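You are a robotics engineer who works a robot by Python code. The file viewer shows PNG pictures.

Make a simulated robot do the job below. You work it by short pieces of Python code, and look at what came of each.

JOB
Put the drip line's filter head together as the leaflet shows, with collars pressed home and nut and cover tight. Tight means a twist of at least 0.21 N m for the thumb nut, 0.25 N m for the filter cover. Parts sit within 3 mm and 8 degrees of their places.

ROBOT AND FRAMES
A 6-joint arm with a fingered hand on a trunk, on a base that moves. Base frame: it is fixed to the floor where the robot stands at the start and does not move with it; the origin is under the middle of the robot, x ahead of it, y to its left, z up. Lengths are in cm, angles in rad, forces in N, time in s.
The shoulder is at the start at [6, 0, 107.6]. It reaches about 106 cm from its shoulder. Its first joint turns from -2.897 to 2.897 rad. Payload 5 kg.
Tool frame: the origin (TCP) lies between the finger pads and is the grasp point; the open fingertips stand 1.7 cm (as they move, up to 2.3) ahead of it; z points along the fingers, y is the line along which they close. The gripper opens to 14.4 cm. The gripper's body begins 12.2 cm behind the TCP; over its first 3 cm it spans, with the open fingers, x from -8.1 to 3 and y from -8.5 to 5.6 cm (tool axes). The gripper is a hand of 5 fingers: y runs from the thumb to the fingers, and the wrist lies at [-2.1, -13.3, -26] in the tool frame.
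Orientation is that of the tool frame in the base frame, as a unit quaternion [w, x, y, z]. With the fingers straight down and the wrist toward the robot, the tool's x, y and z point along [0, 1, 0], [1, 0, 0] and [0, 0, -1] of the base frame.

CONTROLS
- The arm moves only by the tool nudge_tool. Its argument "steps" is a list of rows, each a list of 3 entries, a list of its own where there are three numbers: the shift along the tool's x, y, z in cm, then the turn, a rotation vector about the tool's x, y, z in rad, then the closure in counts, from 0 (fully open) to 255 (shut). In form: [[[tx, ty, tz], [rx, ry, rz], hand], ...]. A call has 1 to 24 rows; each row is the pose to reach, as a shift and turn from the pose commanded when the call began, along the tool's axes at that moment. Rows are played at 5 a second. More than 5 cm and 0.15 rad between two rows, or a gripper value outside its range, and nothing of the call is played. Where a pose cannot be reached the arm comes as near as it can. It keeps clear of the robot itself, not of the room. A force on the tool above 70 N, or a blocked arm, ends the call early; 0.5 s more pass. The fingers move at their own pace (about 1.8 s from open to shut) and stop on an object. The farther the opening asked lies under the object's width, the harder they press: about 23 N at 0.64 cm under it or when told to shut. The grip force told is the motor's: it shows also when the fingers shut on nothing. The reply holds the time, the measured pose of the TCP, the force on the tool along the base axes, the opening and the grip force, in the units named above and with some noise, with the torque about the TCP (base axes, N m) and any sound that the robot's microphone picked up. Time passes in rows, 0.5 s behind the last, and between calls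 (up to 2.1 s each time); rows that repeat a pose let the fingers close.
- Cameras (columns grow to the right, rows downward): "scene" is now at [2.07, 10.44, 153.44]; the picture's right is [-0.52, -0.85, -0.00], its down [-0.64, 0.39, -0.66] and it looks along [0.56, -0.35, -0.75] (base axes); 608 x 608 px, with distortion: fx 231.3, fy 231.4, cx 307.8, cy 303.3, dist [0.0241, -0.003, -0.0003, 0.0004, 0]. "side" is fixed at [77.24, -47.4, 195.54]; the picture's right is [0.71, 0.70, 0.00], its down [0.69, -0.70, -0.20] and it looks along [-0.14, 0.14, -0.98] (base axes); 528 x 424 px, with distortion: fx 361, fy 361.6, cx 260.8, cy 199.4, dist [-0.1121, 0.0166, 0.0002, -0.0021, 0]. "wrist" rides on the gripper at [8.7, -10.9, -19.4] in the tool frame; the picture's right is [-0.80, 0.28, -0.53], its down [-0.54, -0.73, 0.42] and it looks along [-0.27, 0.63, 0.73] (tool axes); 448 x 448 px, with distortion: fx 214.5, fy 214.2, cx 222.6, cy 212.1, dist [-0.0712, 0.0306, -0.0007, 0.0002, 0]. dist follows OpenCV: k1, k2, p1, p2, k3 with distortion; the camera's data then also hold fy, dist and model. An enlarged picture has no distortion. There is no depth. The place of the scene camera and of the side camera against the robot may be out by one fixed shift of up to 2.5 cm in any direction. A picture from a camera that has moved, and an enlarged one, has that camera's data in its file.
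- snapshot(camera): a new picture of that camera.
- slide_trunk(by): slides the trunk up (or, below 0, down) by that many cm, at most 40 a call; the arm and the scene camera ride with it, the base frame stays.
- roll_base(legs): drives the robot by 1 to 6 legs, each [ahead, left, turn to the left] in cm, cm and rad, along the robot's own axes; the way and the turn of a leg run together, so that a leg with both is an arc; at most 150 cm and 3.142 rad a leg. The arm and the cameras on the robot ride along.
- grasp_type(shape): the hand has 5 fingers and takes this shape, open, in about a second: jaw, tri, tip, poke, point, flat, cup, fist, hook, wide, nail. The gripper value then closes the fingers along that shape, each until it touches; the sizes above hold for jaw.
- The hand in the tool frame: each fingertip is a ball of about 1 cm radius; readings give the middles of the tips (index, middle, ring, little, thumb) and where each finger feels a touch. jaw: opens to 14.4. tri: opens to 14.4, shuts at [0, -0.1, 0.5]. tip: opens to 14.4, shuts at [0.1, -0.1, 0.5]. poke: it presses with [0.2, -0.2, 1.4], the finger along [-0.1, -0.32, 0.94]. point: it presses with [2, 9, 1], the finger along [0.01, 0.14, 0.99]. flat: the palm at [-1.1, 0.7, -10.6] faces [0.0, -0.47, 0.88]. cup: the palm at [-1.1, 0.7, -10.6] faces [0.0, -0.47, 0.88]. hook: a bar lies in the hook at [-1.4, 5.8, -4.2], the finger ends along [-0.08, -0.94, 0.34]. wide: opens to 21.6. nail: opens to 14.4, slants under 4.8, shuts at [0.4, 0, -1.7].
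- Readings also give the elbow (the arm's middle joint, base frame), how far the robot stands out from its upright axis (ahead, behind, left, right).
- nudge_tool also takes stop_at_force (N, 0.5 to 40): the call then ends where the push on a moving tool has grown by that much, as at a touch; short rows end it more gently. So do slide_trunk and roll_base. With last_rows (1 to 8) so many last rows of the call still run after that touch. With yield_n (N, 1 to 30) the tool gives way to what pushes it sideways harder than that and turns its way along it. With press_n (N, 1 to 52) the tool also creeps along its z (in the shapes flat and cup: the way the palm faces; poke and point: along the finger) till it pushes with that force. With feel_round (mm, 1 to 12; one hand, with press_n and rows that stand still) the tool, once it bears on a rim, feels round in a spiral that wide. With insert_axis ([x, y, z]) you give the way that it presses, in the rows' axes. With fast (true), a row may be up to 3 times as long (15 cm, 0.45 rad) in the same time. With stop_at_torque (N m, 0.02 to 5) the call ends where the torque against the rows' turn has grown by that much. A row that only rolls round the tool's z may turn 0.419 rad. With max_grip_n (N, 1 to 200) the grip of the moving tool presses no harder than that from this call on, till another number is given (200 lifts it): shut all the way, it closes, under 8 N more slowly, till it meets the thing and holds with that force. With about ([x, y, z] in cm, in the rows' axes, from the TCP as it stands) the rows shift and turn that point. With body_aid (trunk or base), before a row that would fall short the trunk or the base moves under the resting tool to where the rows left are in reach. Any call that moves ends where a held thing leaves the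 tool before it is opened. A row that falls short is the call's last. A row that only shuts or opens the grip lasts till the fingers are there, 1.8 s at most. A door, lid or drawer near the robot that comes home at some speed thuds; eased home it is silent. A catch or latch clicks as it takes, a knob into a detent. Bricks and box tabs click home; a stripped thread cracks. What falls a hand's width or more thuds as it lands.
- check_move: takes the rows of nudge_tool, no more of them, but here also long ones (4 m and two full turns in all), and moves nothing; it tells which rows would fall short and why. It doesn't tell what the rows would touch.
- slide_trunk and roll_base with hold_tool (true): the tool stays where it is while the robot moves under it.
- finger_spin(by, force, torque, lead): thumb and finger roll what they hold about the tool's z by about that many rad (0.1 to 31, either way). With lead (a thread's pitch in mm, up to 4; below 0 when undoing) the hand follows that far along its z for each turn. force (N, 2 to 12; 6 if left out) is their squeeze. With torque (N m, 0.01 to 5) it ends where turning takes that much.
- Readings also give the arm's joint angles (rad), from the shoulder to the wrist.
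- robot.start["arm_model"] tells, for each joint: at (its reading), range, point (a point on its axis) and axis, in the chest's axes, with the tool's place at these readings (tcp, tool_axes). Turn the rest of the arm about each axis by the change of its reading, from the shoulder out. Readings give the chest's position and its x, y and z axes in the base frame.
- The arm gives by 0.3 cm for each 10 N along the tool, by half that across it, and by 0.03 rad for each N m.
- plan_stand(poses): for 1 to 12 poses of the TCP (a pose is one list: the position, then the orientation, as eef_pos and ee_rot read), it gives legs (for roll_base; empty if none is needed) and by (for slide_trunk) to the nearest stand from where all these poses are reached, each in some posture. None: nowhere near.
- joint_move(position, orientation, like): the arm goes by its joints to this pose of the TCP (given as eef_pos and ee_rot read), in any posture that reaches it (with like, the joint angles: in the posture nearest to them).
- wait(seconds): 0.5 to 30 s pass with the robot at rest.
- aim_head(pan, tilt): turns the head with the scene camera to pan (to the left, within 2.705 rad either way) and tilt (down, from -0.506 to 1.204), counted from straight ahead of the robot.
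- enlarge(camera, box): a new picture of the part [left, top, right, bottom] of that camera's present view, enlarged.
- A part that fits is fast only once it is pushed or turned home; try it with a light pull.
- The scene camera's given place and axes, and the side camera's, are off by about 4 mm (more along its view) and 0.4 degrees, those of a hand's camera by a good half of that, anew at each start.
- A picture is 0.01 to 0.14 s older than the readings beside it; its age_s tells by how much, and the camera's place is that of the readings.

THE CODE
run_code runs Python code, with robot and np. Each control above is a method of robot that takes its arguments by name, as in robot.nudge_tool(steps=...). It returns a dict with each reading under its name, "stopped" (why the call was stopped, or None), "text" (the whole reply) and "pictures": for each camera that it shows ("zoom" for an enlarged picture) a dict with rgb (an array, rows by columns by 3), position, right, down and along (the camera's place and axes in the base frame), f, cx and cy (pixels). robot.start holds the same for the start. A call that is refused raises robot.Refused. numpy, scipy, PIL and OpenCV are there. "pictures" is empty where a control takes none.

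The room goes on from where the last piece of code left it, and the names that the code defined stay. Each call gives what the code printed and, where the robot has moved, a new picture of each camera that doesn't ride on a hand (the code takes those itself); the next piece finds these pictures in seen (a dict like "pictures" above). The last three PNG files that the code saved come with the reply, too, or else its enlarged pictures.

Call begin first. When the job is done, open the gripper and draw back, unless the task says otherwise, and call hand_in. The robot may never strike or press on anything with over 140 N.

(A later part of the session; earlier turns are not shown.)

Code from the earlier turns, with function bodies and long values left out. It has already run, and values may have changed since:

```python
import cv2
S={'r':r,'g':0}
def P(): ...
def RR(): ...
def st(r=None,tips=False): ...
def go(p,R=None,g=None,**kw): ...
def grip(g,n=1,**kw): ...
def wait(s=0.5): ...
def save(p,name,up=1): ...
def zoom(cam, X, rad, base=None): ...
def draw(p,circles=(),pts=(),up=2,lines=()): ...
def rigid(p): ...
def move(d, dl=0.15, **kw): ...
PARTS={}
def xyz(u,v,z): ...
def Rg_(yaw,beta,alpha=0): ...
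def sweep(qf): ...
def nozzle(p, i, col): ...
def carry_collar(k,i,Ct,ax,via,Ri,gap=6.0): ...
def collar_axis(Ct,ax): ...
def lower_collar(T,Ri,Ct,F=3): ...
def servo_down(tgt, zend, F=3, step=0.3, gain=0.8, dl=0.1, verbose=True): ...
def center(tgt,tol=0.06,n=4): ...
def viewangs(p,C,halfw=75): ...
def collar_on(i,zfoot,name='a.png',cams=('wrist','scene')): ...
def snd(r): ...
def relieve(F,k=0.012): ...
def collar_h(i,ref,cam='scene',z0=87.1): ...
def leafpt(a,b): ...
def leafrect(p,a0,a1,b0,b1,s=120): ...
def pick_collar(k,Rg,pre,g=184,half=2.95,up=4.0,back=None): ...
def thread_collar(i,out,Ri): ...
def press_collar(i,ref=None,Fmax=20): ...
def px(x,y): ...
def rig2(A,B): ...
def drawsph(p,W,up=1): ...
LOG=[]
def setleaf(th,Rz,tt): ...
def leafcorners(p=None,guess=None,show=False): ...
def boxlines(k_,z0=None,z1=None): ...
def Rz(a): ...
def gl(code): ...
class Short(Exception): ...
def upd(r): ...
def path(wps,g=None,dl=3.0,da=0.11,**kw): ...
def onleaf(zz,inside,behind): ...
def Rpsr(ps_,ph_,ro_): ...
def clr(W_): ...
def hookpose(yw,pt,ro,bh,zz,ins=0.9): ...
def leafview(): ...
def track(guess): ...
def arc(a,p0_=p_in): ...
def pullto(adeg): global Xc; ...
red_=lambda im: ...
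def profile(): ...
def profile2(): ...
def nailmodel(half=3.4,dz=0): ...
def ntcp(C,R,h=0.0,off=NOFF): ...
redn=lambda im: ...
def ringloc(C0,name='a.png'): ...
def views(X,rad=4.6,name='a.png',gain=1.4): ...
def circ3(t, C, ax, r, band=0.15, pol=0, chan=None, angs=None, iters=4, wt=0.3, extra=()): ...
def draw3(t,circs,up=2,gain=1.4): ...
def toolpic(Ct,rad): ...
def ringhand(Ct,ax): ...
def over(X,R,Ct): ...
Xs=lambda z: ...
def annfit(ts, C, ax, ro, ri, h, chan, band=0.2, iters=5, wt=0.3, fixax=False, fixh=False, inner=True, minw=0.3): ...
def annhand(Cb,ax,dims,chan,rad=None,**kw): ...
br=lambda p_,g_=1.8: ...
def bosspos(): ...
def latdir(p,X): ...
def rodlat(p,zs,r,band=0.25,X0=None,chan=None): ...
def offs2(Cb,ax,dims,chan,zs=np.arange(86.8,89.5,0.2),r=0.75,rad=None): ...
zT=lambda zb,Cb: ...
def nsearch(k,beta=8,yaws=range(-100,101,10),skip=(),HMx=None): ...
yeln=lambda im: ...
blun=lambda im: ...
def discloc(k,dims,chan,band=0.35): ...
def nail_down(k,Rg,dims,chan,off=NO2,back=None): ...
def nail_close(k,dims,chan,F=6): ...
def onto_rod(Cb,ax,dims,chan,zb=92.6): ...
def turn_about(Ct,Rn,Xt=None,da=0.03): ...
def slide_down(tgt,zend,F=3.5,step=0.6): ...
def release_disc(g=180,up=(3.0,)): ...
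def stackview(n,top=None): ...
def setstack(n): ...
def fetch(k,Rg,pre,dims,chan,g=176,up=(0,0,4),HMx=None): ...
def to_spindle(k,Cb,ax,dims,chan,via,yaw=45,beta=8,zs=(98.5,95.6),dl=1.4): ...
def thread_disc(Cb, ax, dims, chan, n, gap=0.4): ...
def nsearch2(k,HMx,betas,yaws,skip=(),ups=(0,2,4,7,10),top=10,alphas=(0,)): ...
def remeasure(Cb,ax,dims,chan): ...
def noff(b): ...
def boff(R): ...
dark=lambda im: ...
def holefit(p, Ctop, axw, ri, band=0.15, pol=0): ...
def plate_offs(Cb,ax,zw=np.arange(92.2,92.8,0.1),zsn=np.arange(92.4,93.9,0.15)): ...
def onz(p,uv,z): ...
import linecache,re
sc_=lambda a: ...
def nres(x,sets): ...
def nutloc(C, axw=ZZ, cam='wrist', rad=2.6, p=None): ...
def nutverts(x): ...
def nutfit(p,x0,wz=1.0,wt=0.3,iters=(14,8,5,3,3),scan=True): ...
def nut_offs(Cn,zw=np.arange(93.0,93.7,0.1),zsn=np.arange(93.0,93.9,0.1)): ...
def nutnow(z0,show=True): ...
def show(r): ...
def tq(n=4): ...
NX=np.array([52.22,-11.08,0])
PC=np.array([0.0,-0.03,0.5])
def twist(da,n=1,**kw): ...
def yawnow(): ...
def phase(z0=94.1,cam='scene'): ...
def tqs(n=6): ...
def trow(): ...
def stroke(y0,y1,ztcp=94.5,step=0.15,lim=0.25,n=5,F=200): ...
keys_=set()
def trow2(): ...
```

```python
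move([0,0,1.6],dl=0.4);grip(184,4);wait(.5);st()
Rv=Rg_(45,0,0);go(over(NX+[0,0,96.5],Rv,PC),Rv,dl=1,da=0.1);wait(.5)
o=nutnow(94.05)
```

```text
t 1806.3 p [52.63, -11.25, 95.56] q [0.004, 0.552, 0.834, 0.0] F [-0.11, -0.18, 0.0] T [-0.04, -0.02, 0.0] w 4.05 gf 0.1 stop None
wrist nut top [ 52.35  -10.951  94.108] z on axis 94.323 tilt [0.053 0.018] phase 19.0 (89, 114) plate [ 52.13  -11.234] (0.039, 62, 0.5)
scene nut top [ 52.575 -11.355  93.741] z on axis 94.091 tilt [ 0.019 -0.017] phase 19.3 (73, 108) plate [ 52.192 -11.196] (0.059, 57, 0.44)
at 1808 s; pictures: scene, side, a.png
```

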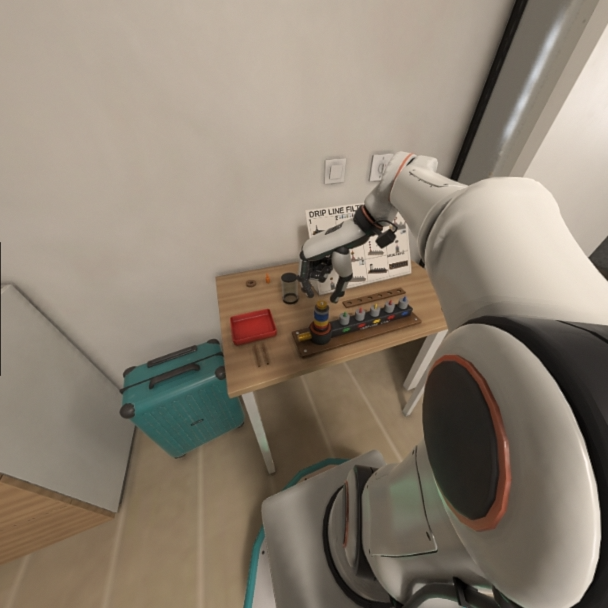

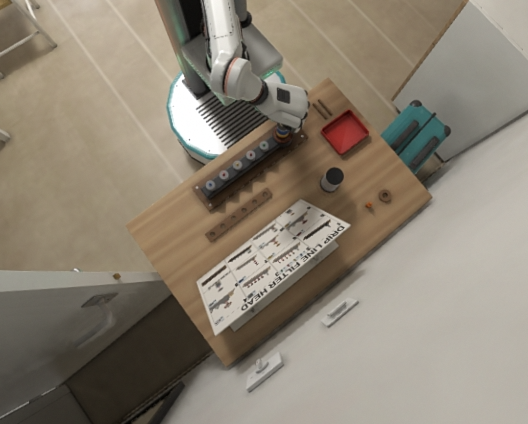

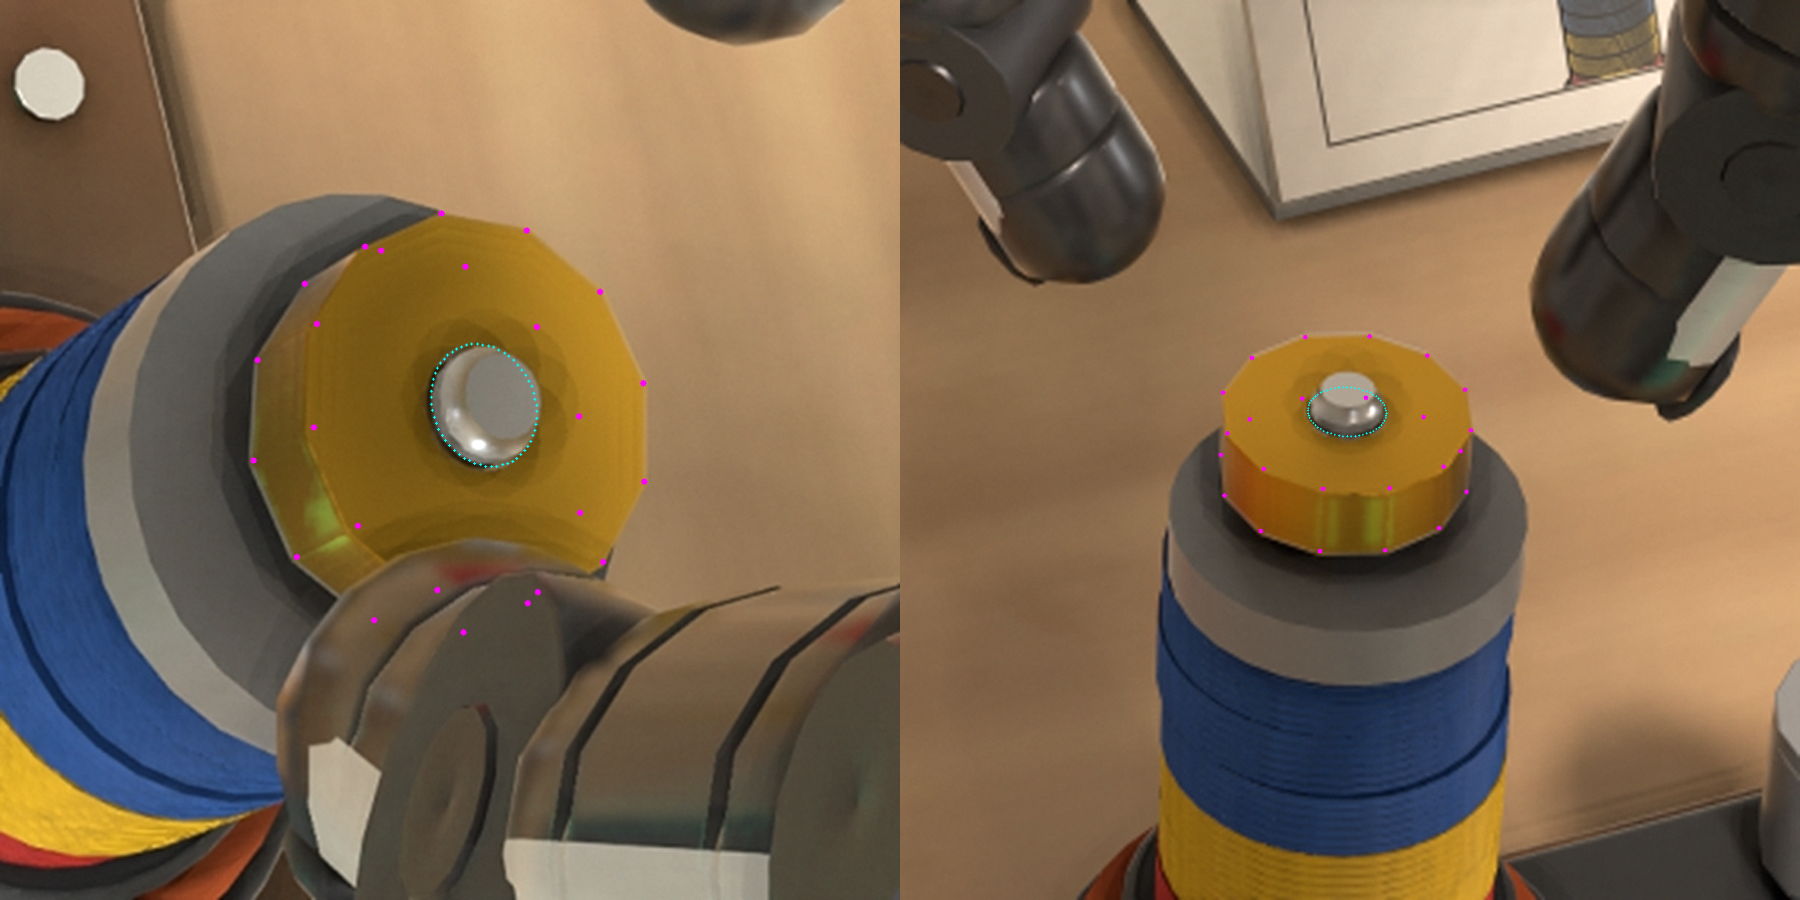

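```python
Rt=Rg_(70,0,0);S['g']=186
go(over(NX+[0,0,95.3],Rt,PC),Rt,dl=1,da=0.12);tgt=over(NX+[0,0,93.85],Rt,PC)
servo_down(tgt,tgt[2],F=2.5,step=0.5,dl=0.2,verbose=False);center(tgt,tol=0.07);wait(.5);print('open: yaw %.1f'%yawnow(),P(),'phase',phase(cam='wrist')[0])
grip(200,1);grip(255,5,max_grip_n=200);m=trow2()
for i in range(14):
    r=twist(0.09 if m<0.12 else 0.045,1)
    if r['stopped']: print(r['stopped']);break
    m=trow2();F=np.array(S['r']['mean force'])
    if m>0.30 or np.linalg.norm(F[:2])>6.5 or P()[2]>94.9: break
grip(184,4);wait(.5);st();print(phase(),phase(cam='wrist'))
```

```text
open: yaw 70.1 [ 52.37 -11.04  94.29] phase 19.5
yaw 69.7 Tz -0.005 sd 0.037 xy 0.19 [ 0.9  0.7 10.4] z 94.70 tips [1.39, 1.04, 0.56] [-0.58, -1.56, 0.19] phase 12.9 10.5 []
yaw 64.5 Tz -0.112 sd 0.061 xy 0.78 [-27.8   8.2   5.8] z 94.40 tips [0.57, 0.22, 0.33] [0.3, -0.92, 0.12] phase 17.3 26.6 []
t 1825.2 p [50.92, -10.43, 94.22] q [-0.008, 0.221, 0.975, 0.0] F [0.12, -0.56, -0.04] T [-0.01, 0.02, 0.0] w 4.08 gf 0.0 stop None
    {'stops so far': '1, the hardest at 85 N'}
(np.float64(27.4), (69, 109)) (np.float64(26.8), (75, 101))
at 1825 s; hardest force stop 85 N; pictures: scene, side, 2976_zoom.png, 2980_zoom.png, 2982_zoom.png
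```

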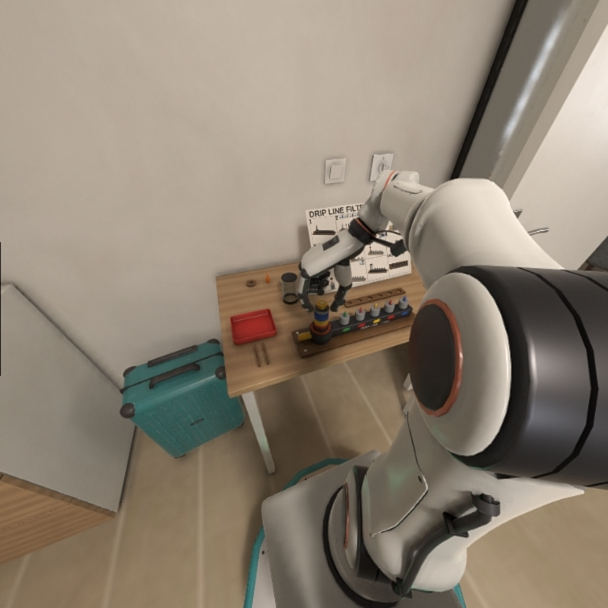

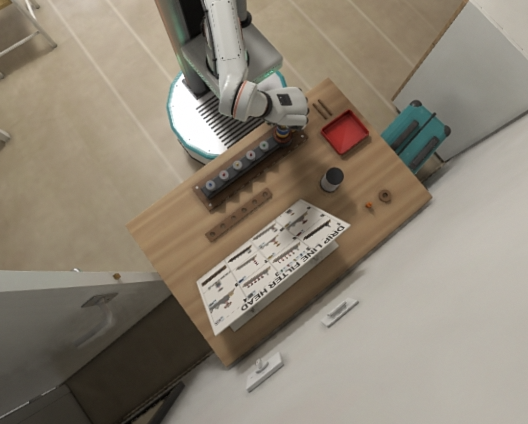

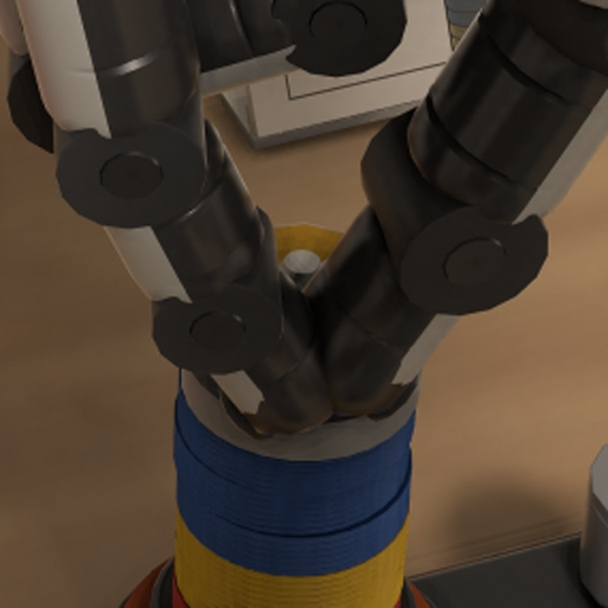

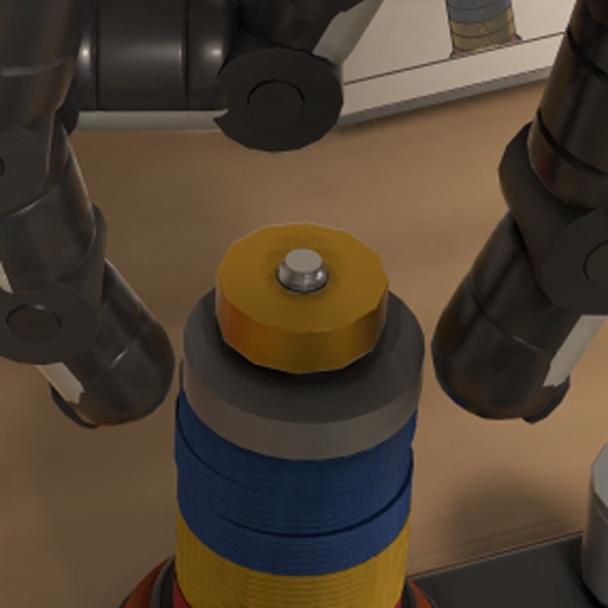

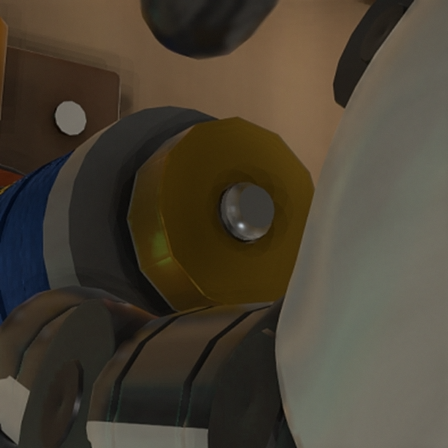

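```python
for t in LOG[-14:]:
    print([l for l in t.split('\n') if any(l.startswith(k) for k in ('time','eef_pos','ft_','mean','stop','heard','gripper_w','grasp_f'))])
r=move([0,0,2.8],dl=0.4,stop_at_force=4)
Rv=Rg_(45,0,0);go(over(NX+[0,0,97.5],Rv,PC),Rv,dl=1,da=0.1);wait(.5)
o=nutnow(94.05,show=False)
pw=rigid(zoom('wrist',Xs(93.6),2.0));pb=zoom('scene',Xs(89),6.5)
def enh(im): 
    im=im.astype(np.float32);return np.clip((im+2.5*(im-cv2.GaussianBlur(im,(0,0),4)))*1.5,0,255).astype(np.uint8)
save(np.hstack([cv2.resize(enh(pw['rgb']),(900,900)),cv2.resize(np.clip(pb['rgb']*1.4,0,255).astype(np.uint8),(900,900))]),'a.png')
```

```text
['time: 1813.7', 'eef_pos: [52.08, -10.94, 94.31]', 'ft_force: [-0.1, 0.0, -0.3]', 'ft_torque: [-0.01, 0.0, -0.01]', 'gripper_width: 3.92', 'grasp_force: 0.0']
['time: 1814.2', 'eef_pos: [52.37, -11.04, 94.29]', 'ft_force: [-0.3, 0.8, -0.5]', 'ft_torque: [0.0, 0.01, 0.03]', 'gripper_width: 3.92', 'grasp_force: 0.0']
['time: 1814.7', 'eef_pos: [52.37, -11.04, 94.29]', 'ft_force: [-0.1, 0.2, -0.1]', 'mean force: [0.05, -0.13, 0.41]', 'ft_torque: [0.0, 0.03, 0.03]', 'gripper_width: 3.92', 'grasp_force: 0.1']
['time: 1815.8', 'eef_pos: [52.41, -11.07, 94.3]', 'ft_force: [-0.7, 0.0, 0.9]', 'mean force: [0.14, -0.06, 0.28]', 'ft_torque: [-0.01, 0.03, 0.03]', 'gripper_width: 2.7', 'grasp_force: 0.0']
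['time: 1817.5', 'eef_pos: [52.5, -10.95, 94.75]', 'ft_force: [0.5, -0.9, 16.9]', 'mean force: [0.35, 0.84, 7.18]', 'ft_torque: [-0.12, -0.02, -0.03]', 'gripper_width: 1.26', 'grasp_force: 22.9']
['time: 1818.0', 'eef_pos: [52.51, -10.96, 94.74]', 'ft_force: [1.8, 1.4, 9.7]', 'mean force: [1.35, 1.21, 10.27]', 'ft_torque: [-0.08, 0.19, 0.0]', 'gripper_width: 1.26', 'grasp_force: 22.9']
['time: 1818.6', 'eef_pos: [52.51, -10.96, 94.76]', 'ft_force: [1.5, 2.4, 6.2]', 'mean force: [1.11, 0.85, 11.03]', 'ft_torque: [-0.07, -0.02, -0.03]', 'gripper_width: 1.28', 'grasp_force: 22.7']
['time: 1819.1', 'eef_pos: [52.22, -11.09, 94.7]', 'ft_force: [-10.5, -1.7, 8.7]', 'mean force: [0.15, -0.09, 9.98]', 'ft_torque: [-0.09, 0.05, 0.06]', 'gripper_width: 1.18', 'grasp_force: 22.7']
['time: 1820.0', 'eef_pos: [51.68, -10.62, 94.66]', 'ft_force: [-24.7, 3.8, 24.4]', 'ft_torque: [0.74, 0.44, 0.22]', 'gripper_width: 1.09', 'grasp_force: 23.2']
['time: 1820.6', 'eef_pos: [51.72, -10.74, 94.54]', 'ft_force: [-25.5, 4.5, 16.1]', 'mean force: [-18.56, 5.75, 7.76]', 'ft_torque: [0.41, 0.64, -0.02]', 'gripper_width: 1.21', 'grasp_force: 22.7']
['time: 1821.1', 'eef_pos: [51.49, -10.93, 94.32]', 'ft_force: [-25.2, 4.7, 6.2]', 'mean force: [-22.06, 6.85, 5.7]', 'ft_torque: [0.32, 0.11, -0.17]', 'gripper_width: 1.01', 'grasp_force: 23.0']
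['time: 1822.0', 'eef_pos: [50.71, -10.16, 94.4]', 'ft_force: [-38.0, 11.2, 17.9]', 'mean force: [-42.63, 12.07, 3.93]', 'ft_torque: [0.75, 0.78, -0.1]', 'gripper_width: 0.38', 'grasp_force: 22.7', 'stops so far: 1, the hardest at 85 N', 'stopped: the force on the tool passed its limit at 85 N (the readings are from after the stop); the commanded pose is now the measured one']
['time: 1824.6', 'eef_pos: [50.92, -10.43, 94.22]', 'ft_force: [-0.2, -0.7, -0.9]', 'mean force: [-2.7, 0.81, 1.36]', 'ft_torque: [0.0, -0.02, 0.0]', 'gripper_width: 4.08', 'grasp_force: 0.0', 'stops so far: 1, the hardest at 85 N']
['time: 1825.2', 'eef_pos: [50.92, -10.43, 94.22]', 'ft_force: [-0.7, -0.2, 0.1]', 'mean force: [0.12, -0.56, -0.04]', 'ft_torque: [-0.01, 0.02, 0.0]', 'gripper_width: 4.08', 'grasp_force: 0.0', 'stops so far: 1, the hardest at 85 N']
wrist nut top [ 52.242 -11.063  94.06 ] z on axis 94.092 tilt [0.045 0.038] phase 26.9 (97, 122) plate [ 52.49  -11.079] (0.015, 59, 0.73)
scene nut top [ 52.499 -11.297  93.834] z on axis 94.104 tilt [ 0.029 -0.01 ] phase 27.7 (69, 110) plate [ 52.116 -11.154] (0.039, 66, 0.53)
at 1829 s; pictures: scene, side, a.png
```

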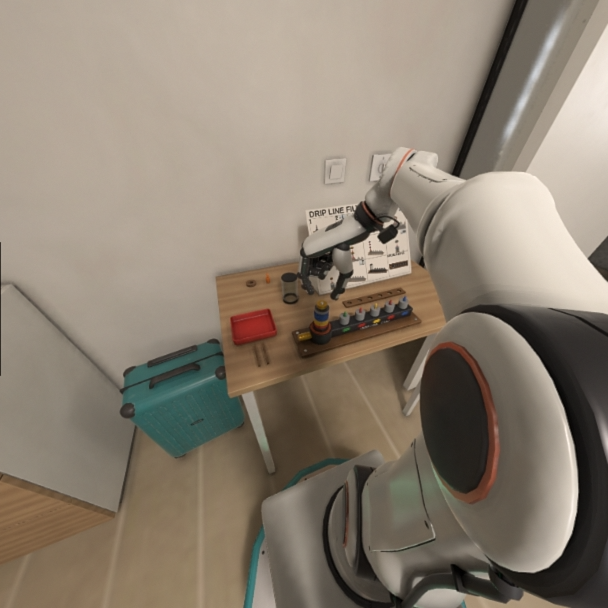

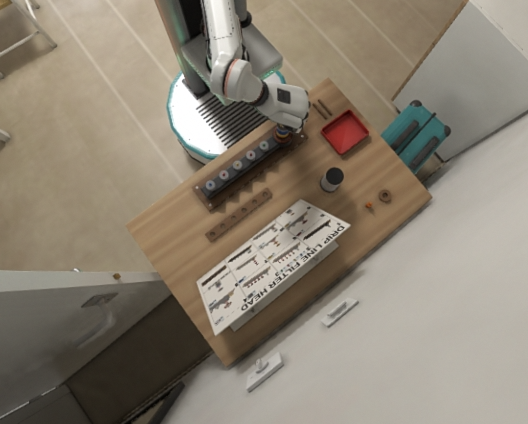

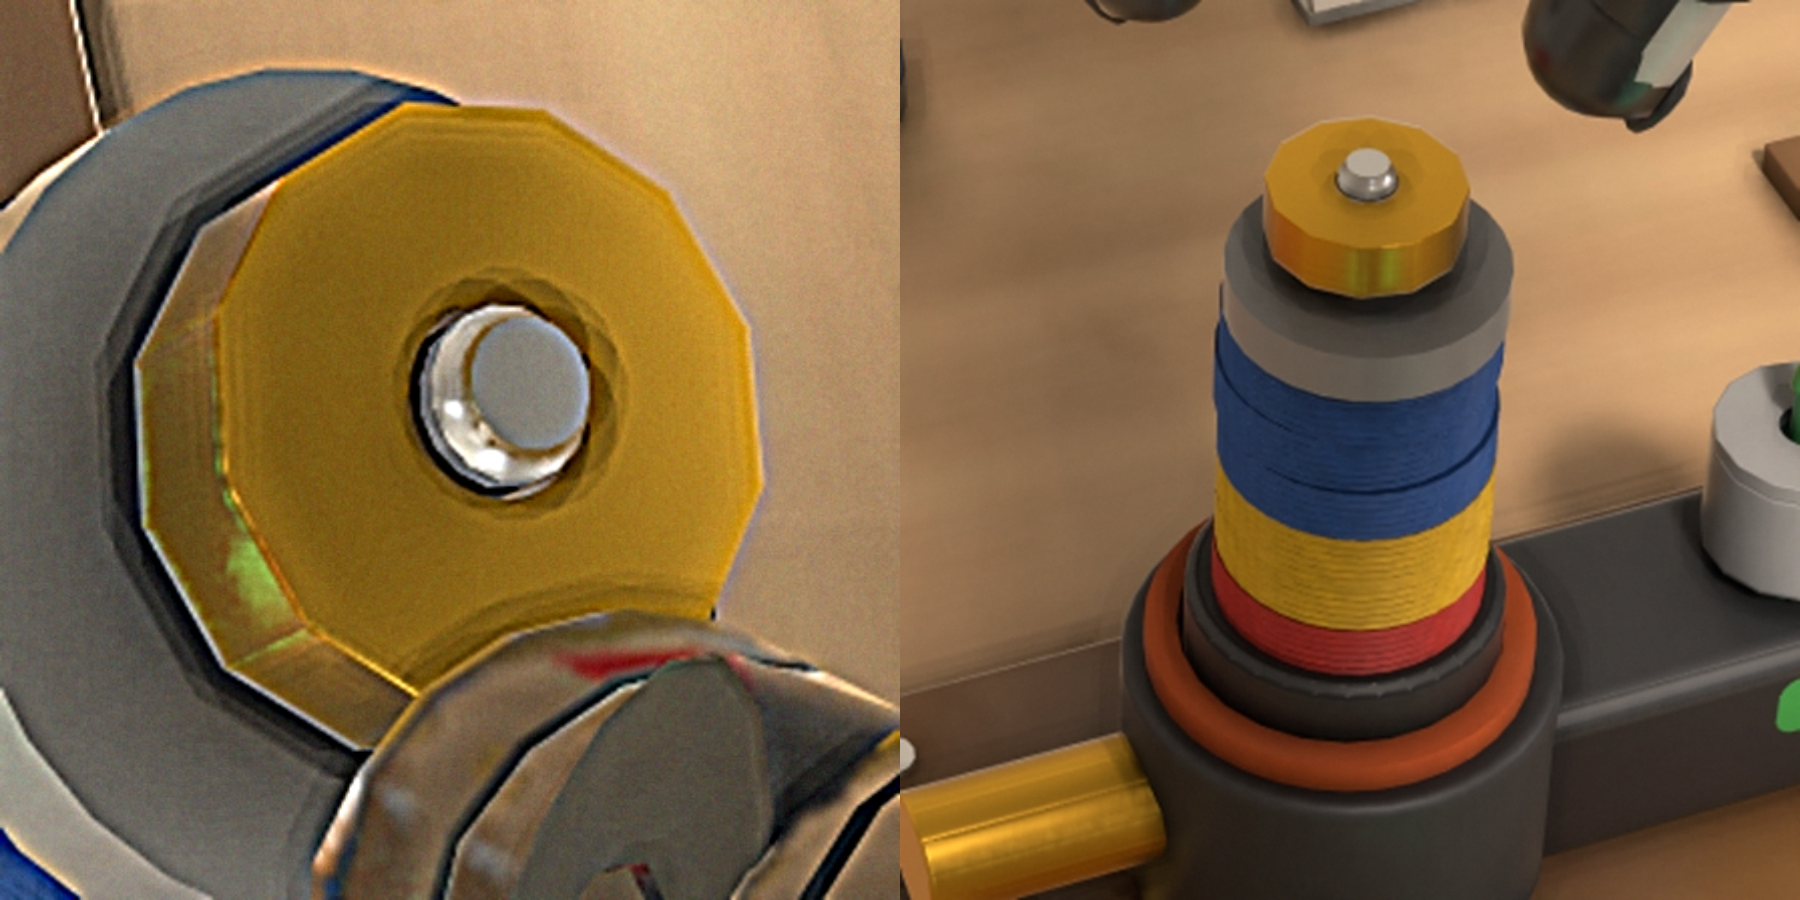

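```python
go(over(NX+[0,0,101],Rv,PC),Rv,dl=1)
upd(robot.grasp_type(shape='tri'));S['g']=0
for g in (150,180,200,215):
    grip(g,2,max_grip_n=200);print(g,S['r']['gripper_width'],S['r']['fingertips'])
grip(180,2)
pb=zoom('scene',P(),7);pw=zoom('wrist',P(),6)
save(np.hstack([cv2.resize(np.clip(i_['rgb']*1.5,0,255).astype(np.uint8),(900,900)) for i_ in (pw,pb)]),'a.png')
```

```text
150 6.01 [[1.23, 4.03, 0.57], [-1.13, 3.96, 0.44], [-3.48, -0.91, -7.82], [-5.2, -1.11, -8.72], [0.04, -4.04, 0.38]]
180 4.06 [[1.2, 3.06, 0.61], [-1.16, 3.09, 0.67], [-3.53, -1.02, -7.92], [-5.06, -1.1, -8.75], [0.06, -3.25, 0.43]]
200 3.12 [[1.27, 2.55, 0.51], [-1.18, 2.52, 0.52], [-3.53, -1.02, -7.92], [-5.18, -1.23, -8.85], [-0.06, -2.64, 0.38]]
215 2.4 [[1.2, 2.25, 0.51], [-1.26, 2.11, 0.45], [-3.53, -1.02, -7.92], [-5.23, -1.13, -8.82], [-0.05, -2.06, 0.29]]
at 1838 s; pictures: scene, side, a.png
```

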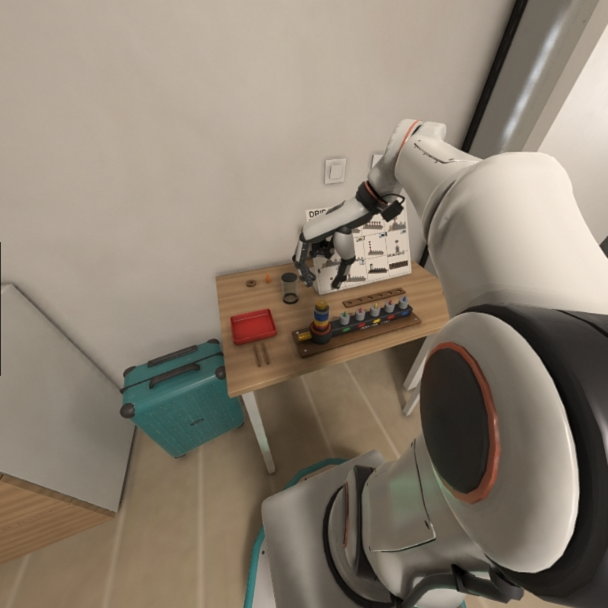

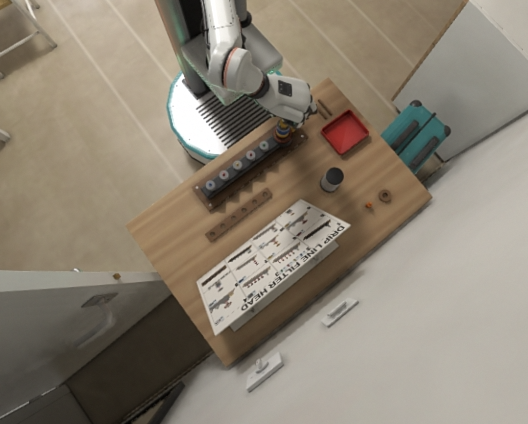

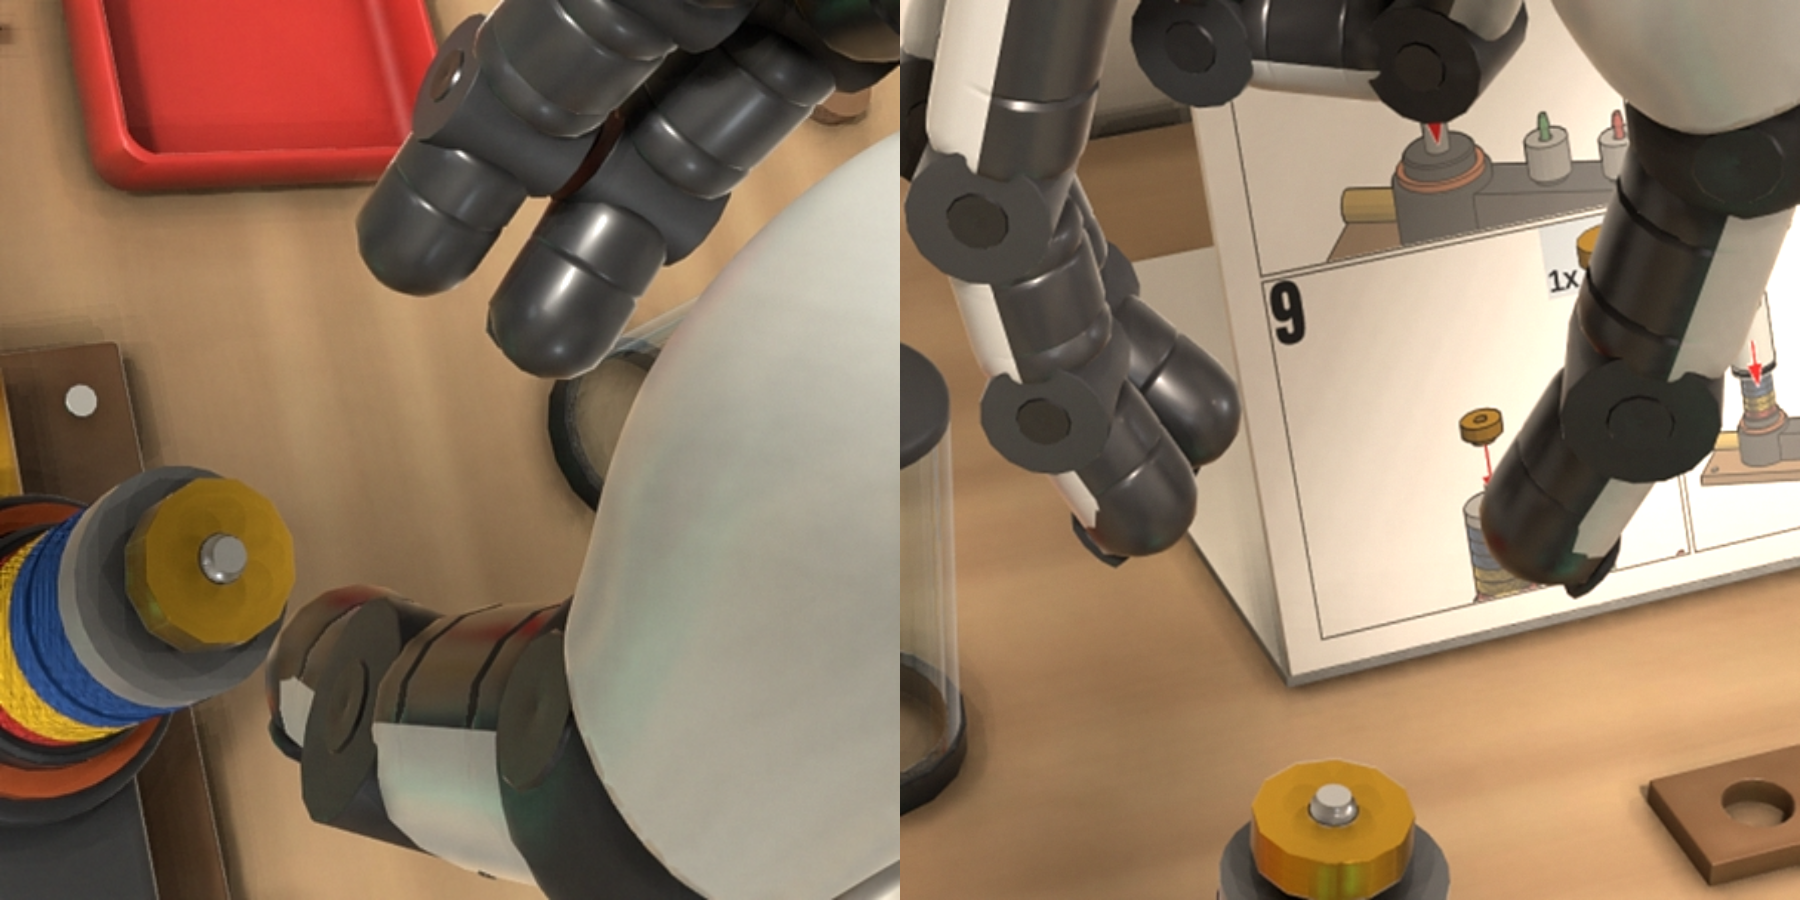

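```python
PC3=np.array([0.02,0.2,0.5]);Rt=Rg_(60,0,0);S['g']=188
go(over(NX+[0,0,95.5],Rt,PC3),Rt,dl=1,da=0.12);tgt=over(NX+[0,0,93.78],Rt,PC3)
servo_down(tgt,tgt[2],F=2.5,step=0.5,dl=0.2,verbose=False)
def settle(tgt,tol=0.09,n=5):
    for i in range(n):
        d=tgt-P()
        if np.linalg.norm(d)<tol: break
        move(d*0.8,dl=0.15,stop_at_force=3)
    return P()-tgt
print(settle(tgt));wait(.5);print(phase(),phase(cam='wrist'))
def line(tag=''):
    r=S['r'];print(tag,'P',P(),'F',r['ft_force'],r.get('mean force'),'T',r['ft_torque'],'w',r['gripper_width'],r['grasp_force'],'\n    tips',[r['fingertips'][i] for i in (0,1,4)],'touch',[t for t in (r.get('touch') or []) if t])
grip(205,2);line()
for Fg in (2,4,6,9):
    grip(255,3,max_grip_n=Fg);wait(.5);line(Fg);print('    ',phase(),phase(cam='wrist'))
    if np.linalg.norm(S['r']['mean force'][:2])>5 or P()[2]>tgt[2]+0.45: break
views(Xs(94.2),3.6)
```

```text
[-0.037 -0.067 -0.04 ]
(np.float64(27.4), (69, 111)) (np.float64(28.2), (94, 127))
 P [ 52.16 -11.23  94.31] F [0.1, -0.9, -0.8] [-0.49, -0.34, 0.07] T [0.03, 0.01, 0.0] w 2.85 0.0 
    tips [[1.2, 2.4, 0.47], [-1.24, 2.49, 0.54], [0.02, -2.64, 0.46]] touch []
2 P [ 52.27 -11.36  94.61] F [-2.5, -2.6, 12.9] [-1.2, -0.85, 7.22] T [0.21, 0.05, -0.08] w 1.29 1.7 
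    tips [[1.33, 1.64, 0.62], [-1.33, 1.76, 0.49], [0.13, -1.88, 0.57]] touch [[-0.02, -1.24, 0.47]]
     (np.float64(1.3), (52, 82)) (np.float64(2.5), (57, 87))
4 P [ 52.25 -11.37  94.59] F [-1.0, -0.1, 1.8] [-2.42, -1.75, 8.22] T [0.02, -0.02, -0.02] w 1.2 4.2 
    tips [[1.32, 1.51, 0.59], [-1.35, 1.59, 0.47], [0.01, -1.86, 0.41]] touch [[0.92, 1.3, 0.78], [-0.83, 1.13, 0.6], [0.06, -1.07, 0.35]]
     (np.float64(6.2), (46, 72)) (np.float64(6.2), (52, 79))
6 P [ 52.24 -11.38  94.61] F [-1.8, -0.9, 3.7] [-2.57, -2.56, 8.53] T [-0.08, 0.01, -0.02] w 1.12 6.5 
    tips [[1.26, 1.63, 0.6], [-1.3, 1.47, 0.38], [0.03, -1.64, 0.41]] touch [[0.87, 1.22, 0.59], [0.01, -1.04, 0.32]]
     (np.float64(5.6), (48, 71)) (np.float64(8.1), (52, 80))
9 P [ 52.21 -11.39  94.44] F [-2.1, -1.8, 3.7] [-3.23, -3.21, 7.57] T [0.0, 0.04, 0.0] w 1.32 8.7 
    tips [[1.35, 1.51, 0.48], [-1.29, 1.36, 0.42], [0.0, -1.58, 0.42]] touch [[1.05, 1.24, 0.68], [-0.84, 0.99, 0.42], [-0.01, -1.09, 0.42]]
     (np.float64(8.9), (44, 67)) (np.float64(7.2), (49, 78))
at 1852 s; pictures: scene, side, a.png
```

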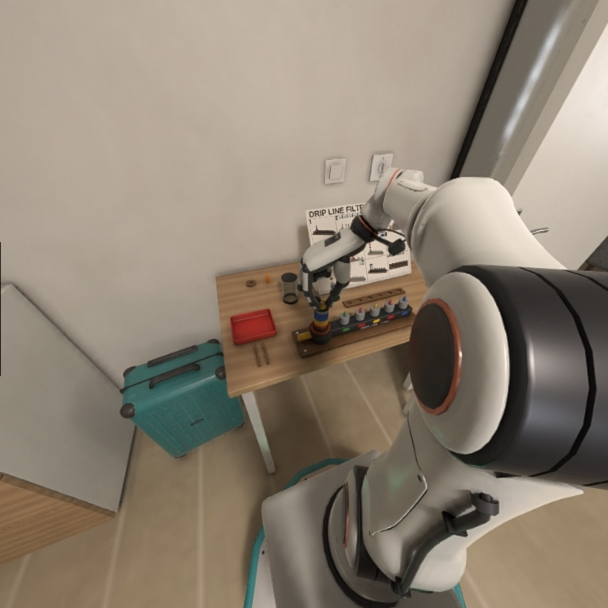

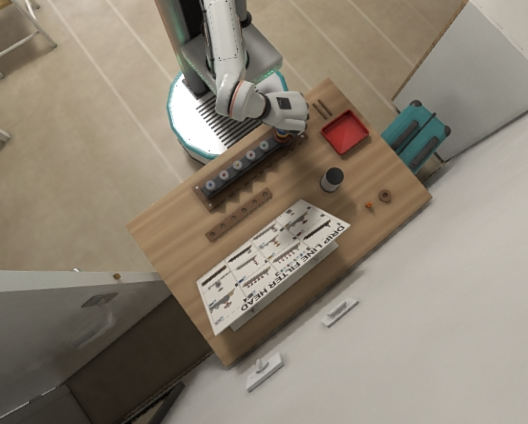

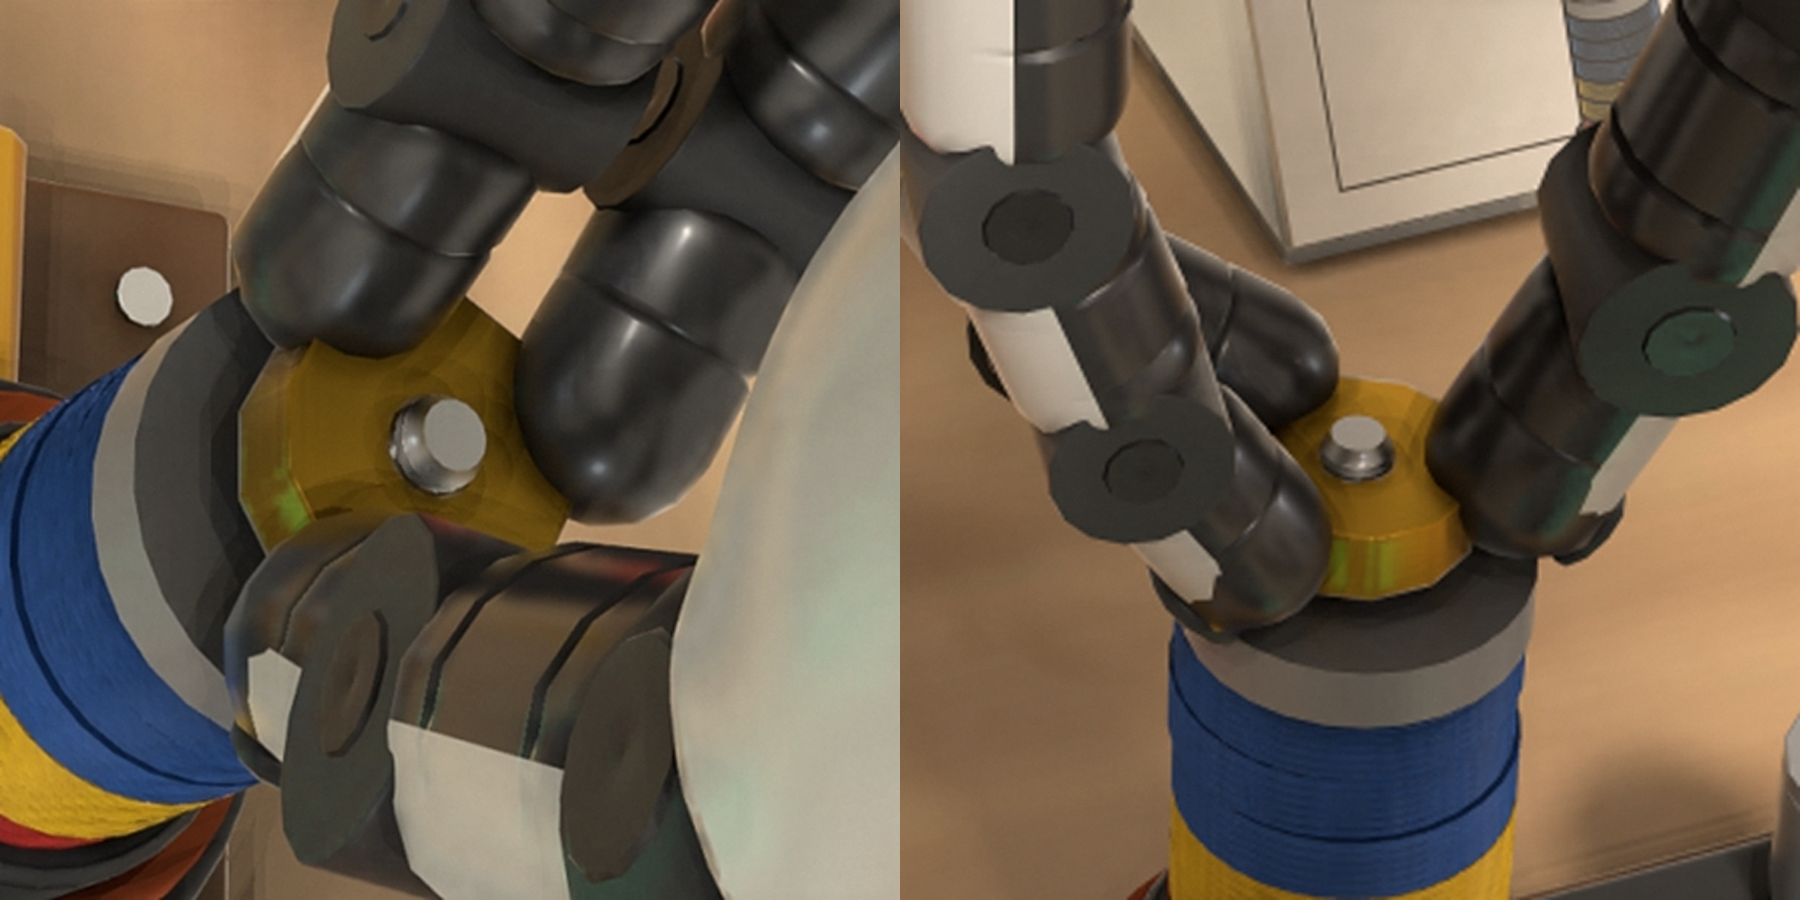

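```python
grip(150,4,max_grip_n=6);wait(.5);print(phase(),phase(cam='wrist'))
tgt=over(NX+[0,0,92.25],RR(),np.array([0.02,0.13,0.5]))
servo_down(tgt,tgt[2],F=2.5,step=0.6,dl=0.2,verbose=False);print(settle(tgt))
grip(175,2);line()
for Fg in (3,6):
    grip(255,3,max_grip_n=Fg);wait(.5);line(Fg);wait(.5);line(Fg)
views(Xs(93),3.6)
grip(150,4,max_grip_n=6);wait(.5)
```

```text
(np.float64(8.8), (75, 109)) (np.float64(7.4), (97, 131))
[0.12  0.031 0.13 ]
 P [ 52.28 -11.16  92.86] F [-0.6, -0.7, -0.5] [0.11, 0.02, -0.12] T [0.0, 0.01, -0.02] w 4.62 0.0 
    tips [[1.23, 3.37, 0.59], [-1.32, 3.3, 0.51], [-0.01, -3.37, 0.44]] touch []
3 P [ 52.63 -11.13  93.19] F [8.4, -0.7, 12.0] [9.6, -0.55, 10.33] T [0.07, 0.0, -0.1] w 2.5 3.4 
    tips [[1.29, 2.16, 0.61], [-1.31, 1.91, 0.62], [-0.18, -3.0, 0.4]] touch []
3 P [ 52.49 -11.06  93.39] F [8.8, -1.3, 15.8] [8.5, -1.29, 13.87] T [-0.03, 0.03, -0.09] w 2.51 2.8 
    tips [[1.38, 2.13, 0.67], [-1.31, 1.91, 0.62], [-0.16, -2.85, 0.37]] touch []
6 P [ 52.38 -10.9   93.82] F [4.3, 2.9, 19.2] [2.74, 2.71, 22.2] T [-0.22, 0.02, 0.02] w 2.29 5.0 
    tips [[1.29, 1.68, 0.49], [-1.2, 1.57, 0.47], [-0.02, -2.34, 0.37]] touch [[0.98, 1.23, 0.9], [-1.01, 1.26, 0.89], [-0.01, -2.25, 0.88]]
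6 P [ 52.36 -10.89  93.82] F [3.6, 3.5, 20.2] [2.28, 2.86, 22.14] T [-0.24, 0.0, 0.02] w 2.29 5.1 
    tips [[1.29, 1.68, 0.49], [-1.2, 1.57, 0.47], [-0.02, -2.34, 0.37]] touch [[0.99, 1.37, 0.93], [-1.04, 1.31, 0.87], [-0.06, -2.24, 0.86]]
at 1872 s; pictures: scene, side, a.png
```

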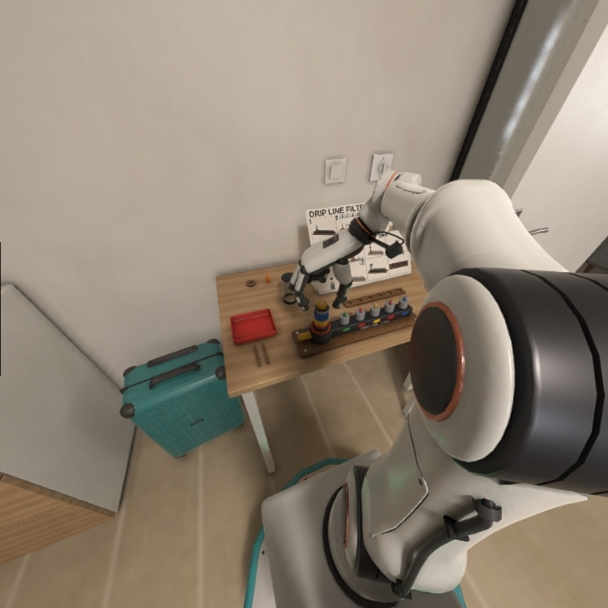

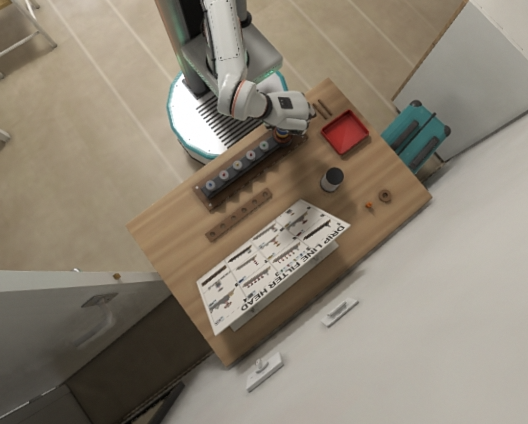

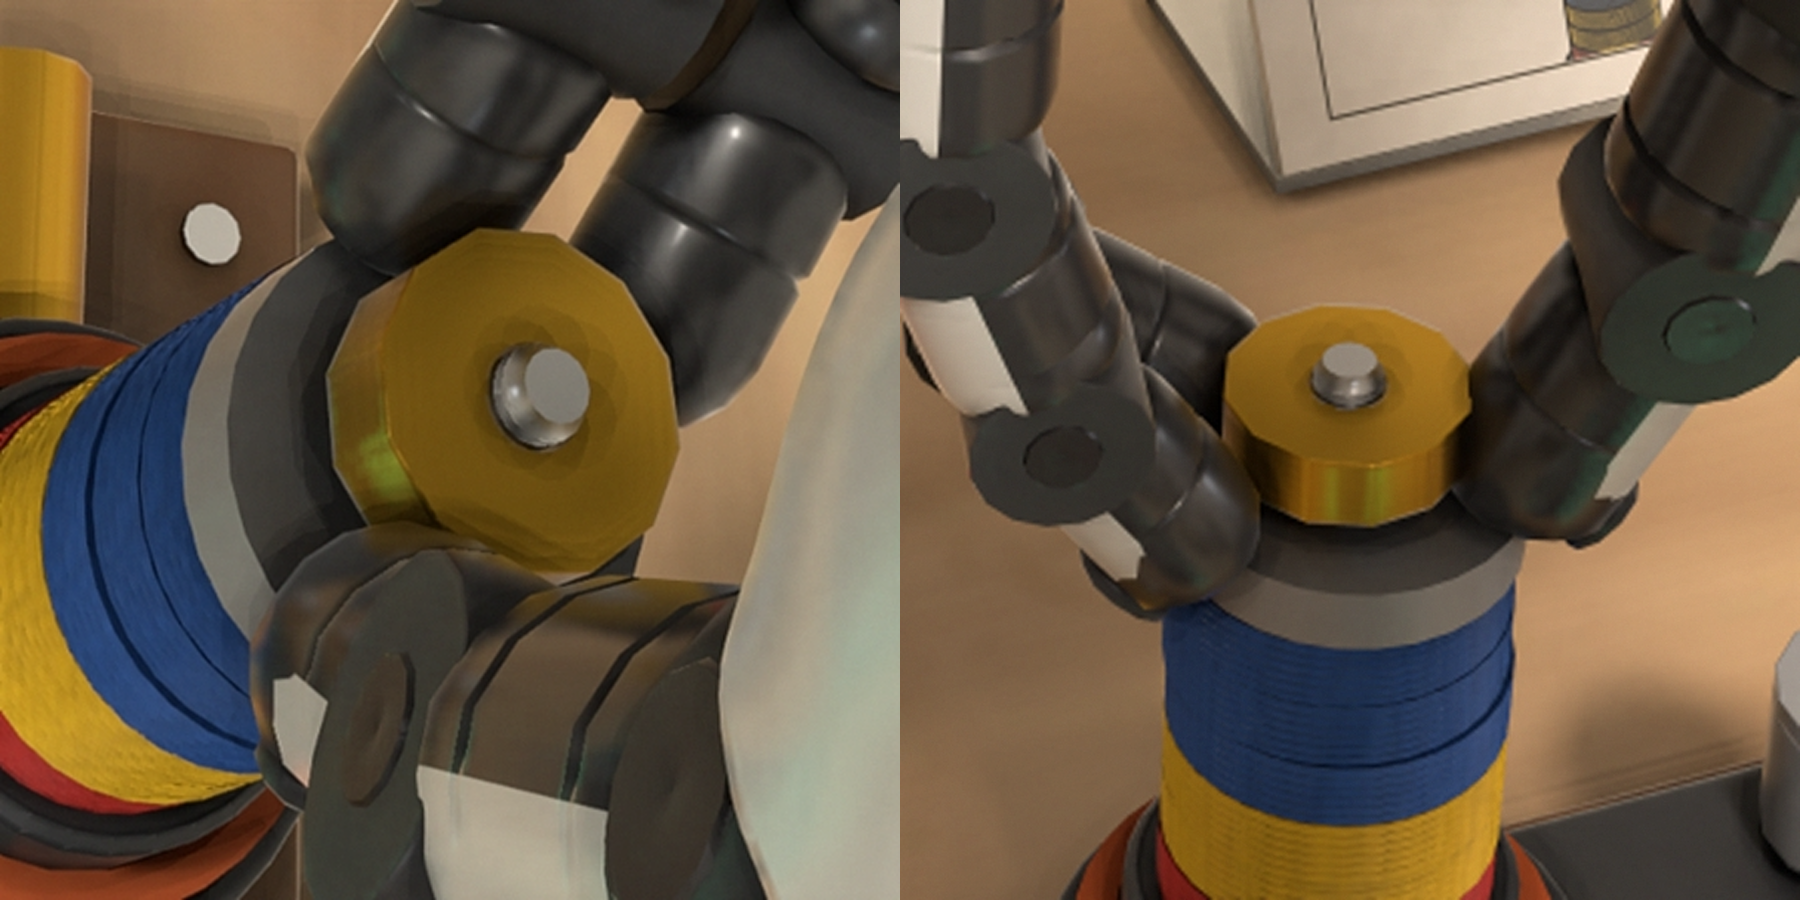

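```python
st();move([0,0,100-P()[2]],dl=0.6,stop_at_force=4);wait(.5)
Rv=Rg_(45,0,0);go(over(NX+[0,0,102],Rv,PC),Rv,dl=1,da=0.1);wait(.5)
import time
t0=time.time();wait(3);print('wall time for 3 s',time.time()-t0)
def parse(t):
    d={}
    for l in t.split('\n'):
        k,_,v=l.partition(': ');d[k]=v
    return d
rows=[parse(t) for t in LOG]
for a,b in ((0,600),(600,1000),(1000,1400),(1400,1500),(1500,1557),(1557,1640),(1640,1900)):
    h=[r for r in rows if 'time' in r and a<=float(r['time'])<b and float(r.get('grasp_force',0))>2.0]
    print(a,b,len(h),'no touch:',sum('touch' not in r for r in h))
ps=zoom('side',xyz(80,3,81),17);pb=zoom('scene',Xs(89),6.5)
save(np.hstack([cv2.resize(draw(ps,[(PARTS['cover'],2.88),(PARTS['orange'],0.75),(PARTS['brown']+[0,0,0.9],2.0)]),(1100,884)),cv2.resize(np.clip(pb['rgb']*1.4,0,255).astype(np.uint8),(884,884))]),'a.png')
```

```text
t 1872.2 p [52.26, -11.0, 94.23] q [0.008, 0.258, 0.966, 0.0] F [-0.21, 0.03, -0.11] T [0.0, 0.0, -0.02] w 5.83 gf 0.0 stop None
    {'stops so far': '1, the hardest at 85 N'}
wall time for 3 s 3.6116127967834473
0 600 0 no touch: 0
600 1000 144 no touch: 4
1000 1400 220 no touch: 0
1400 1500 47 no touch: 0
1500 1557 32 no touch: 0
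1557 1640 0 no touch: 0
1640 1900 242 no touch: 27
at 1880 s; pictures: scene, side, a.png
```

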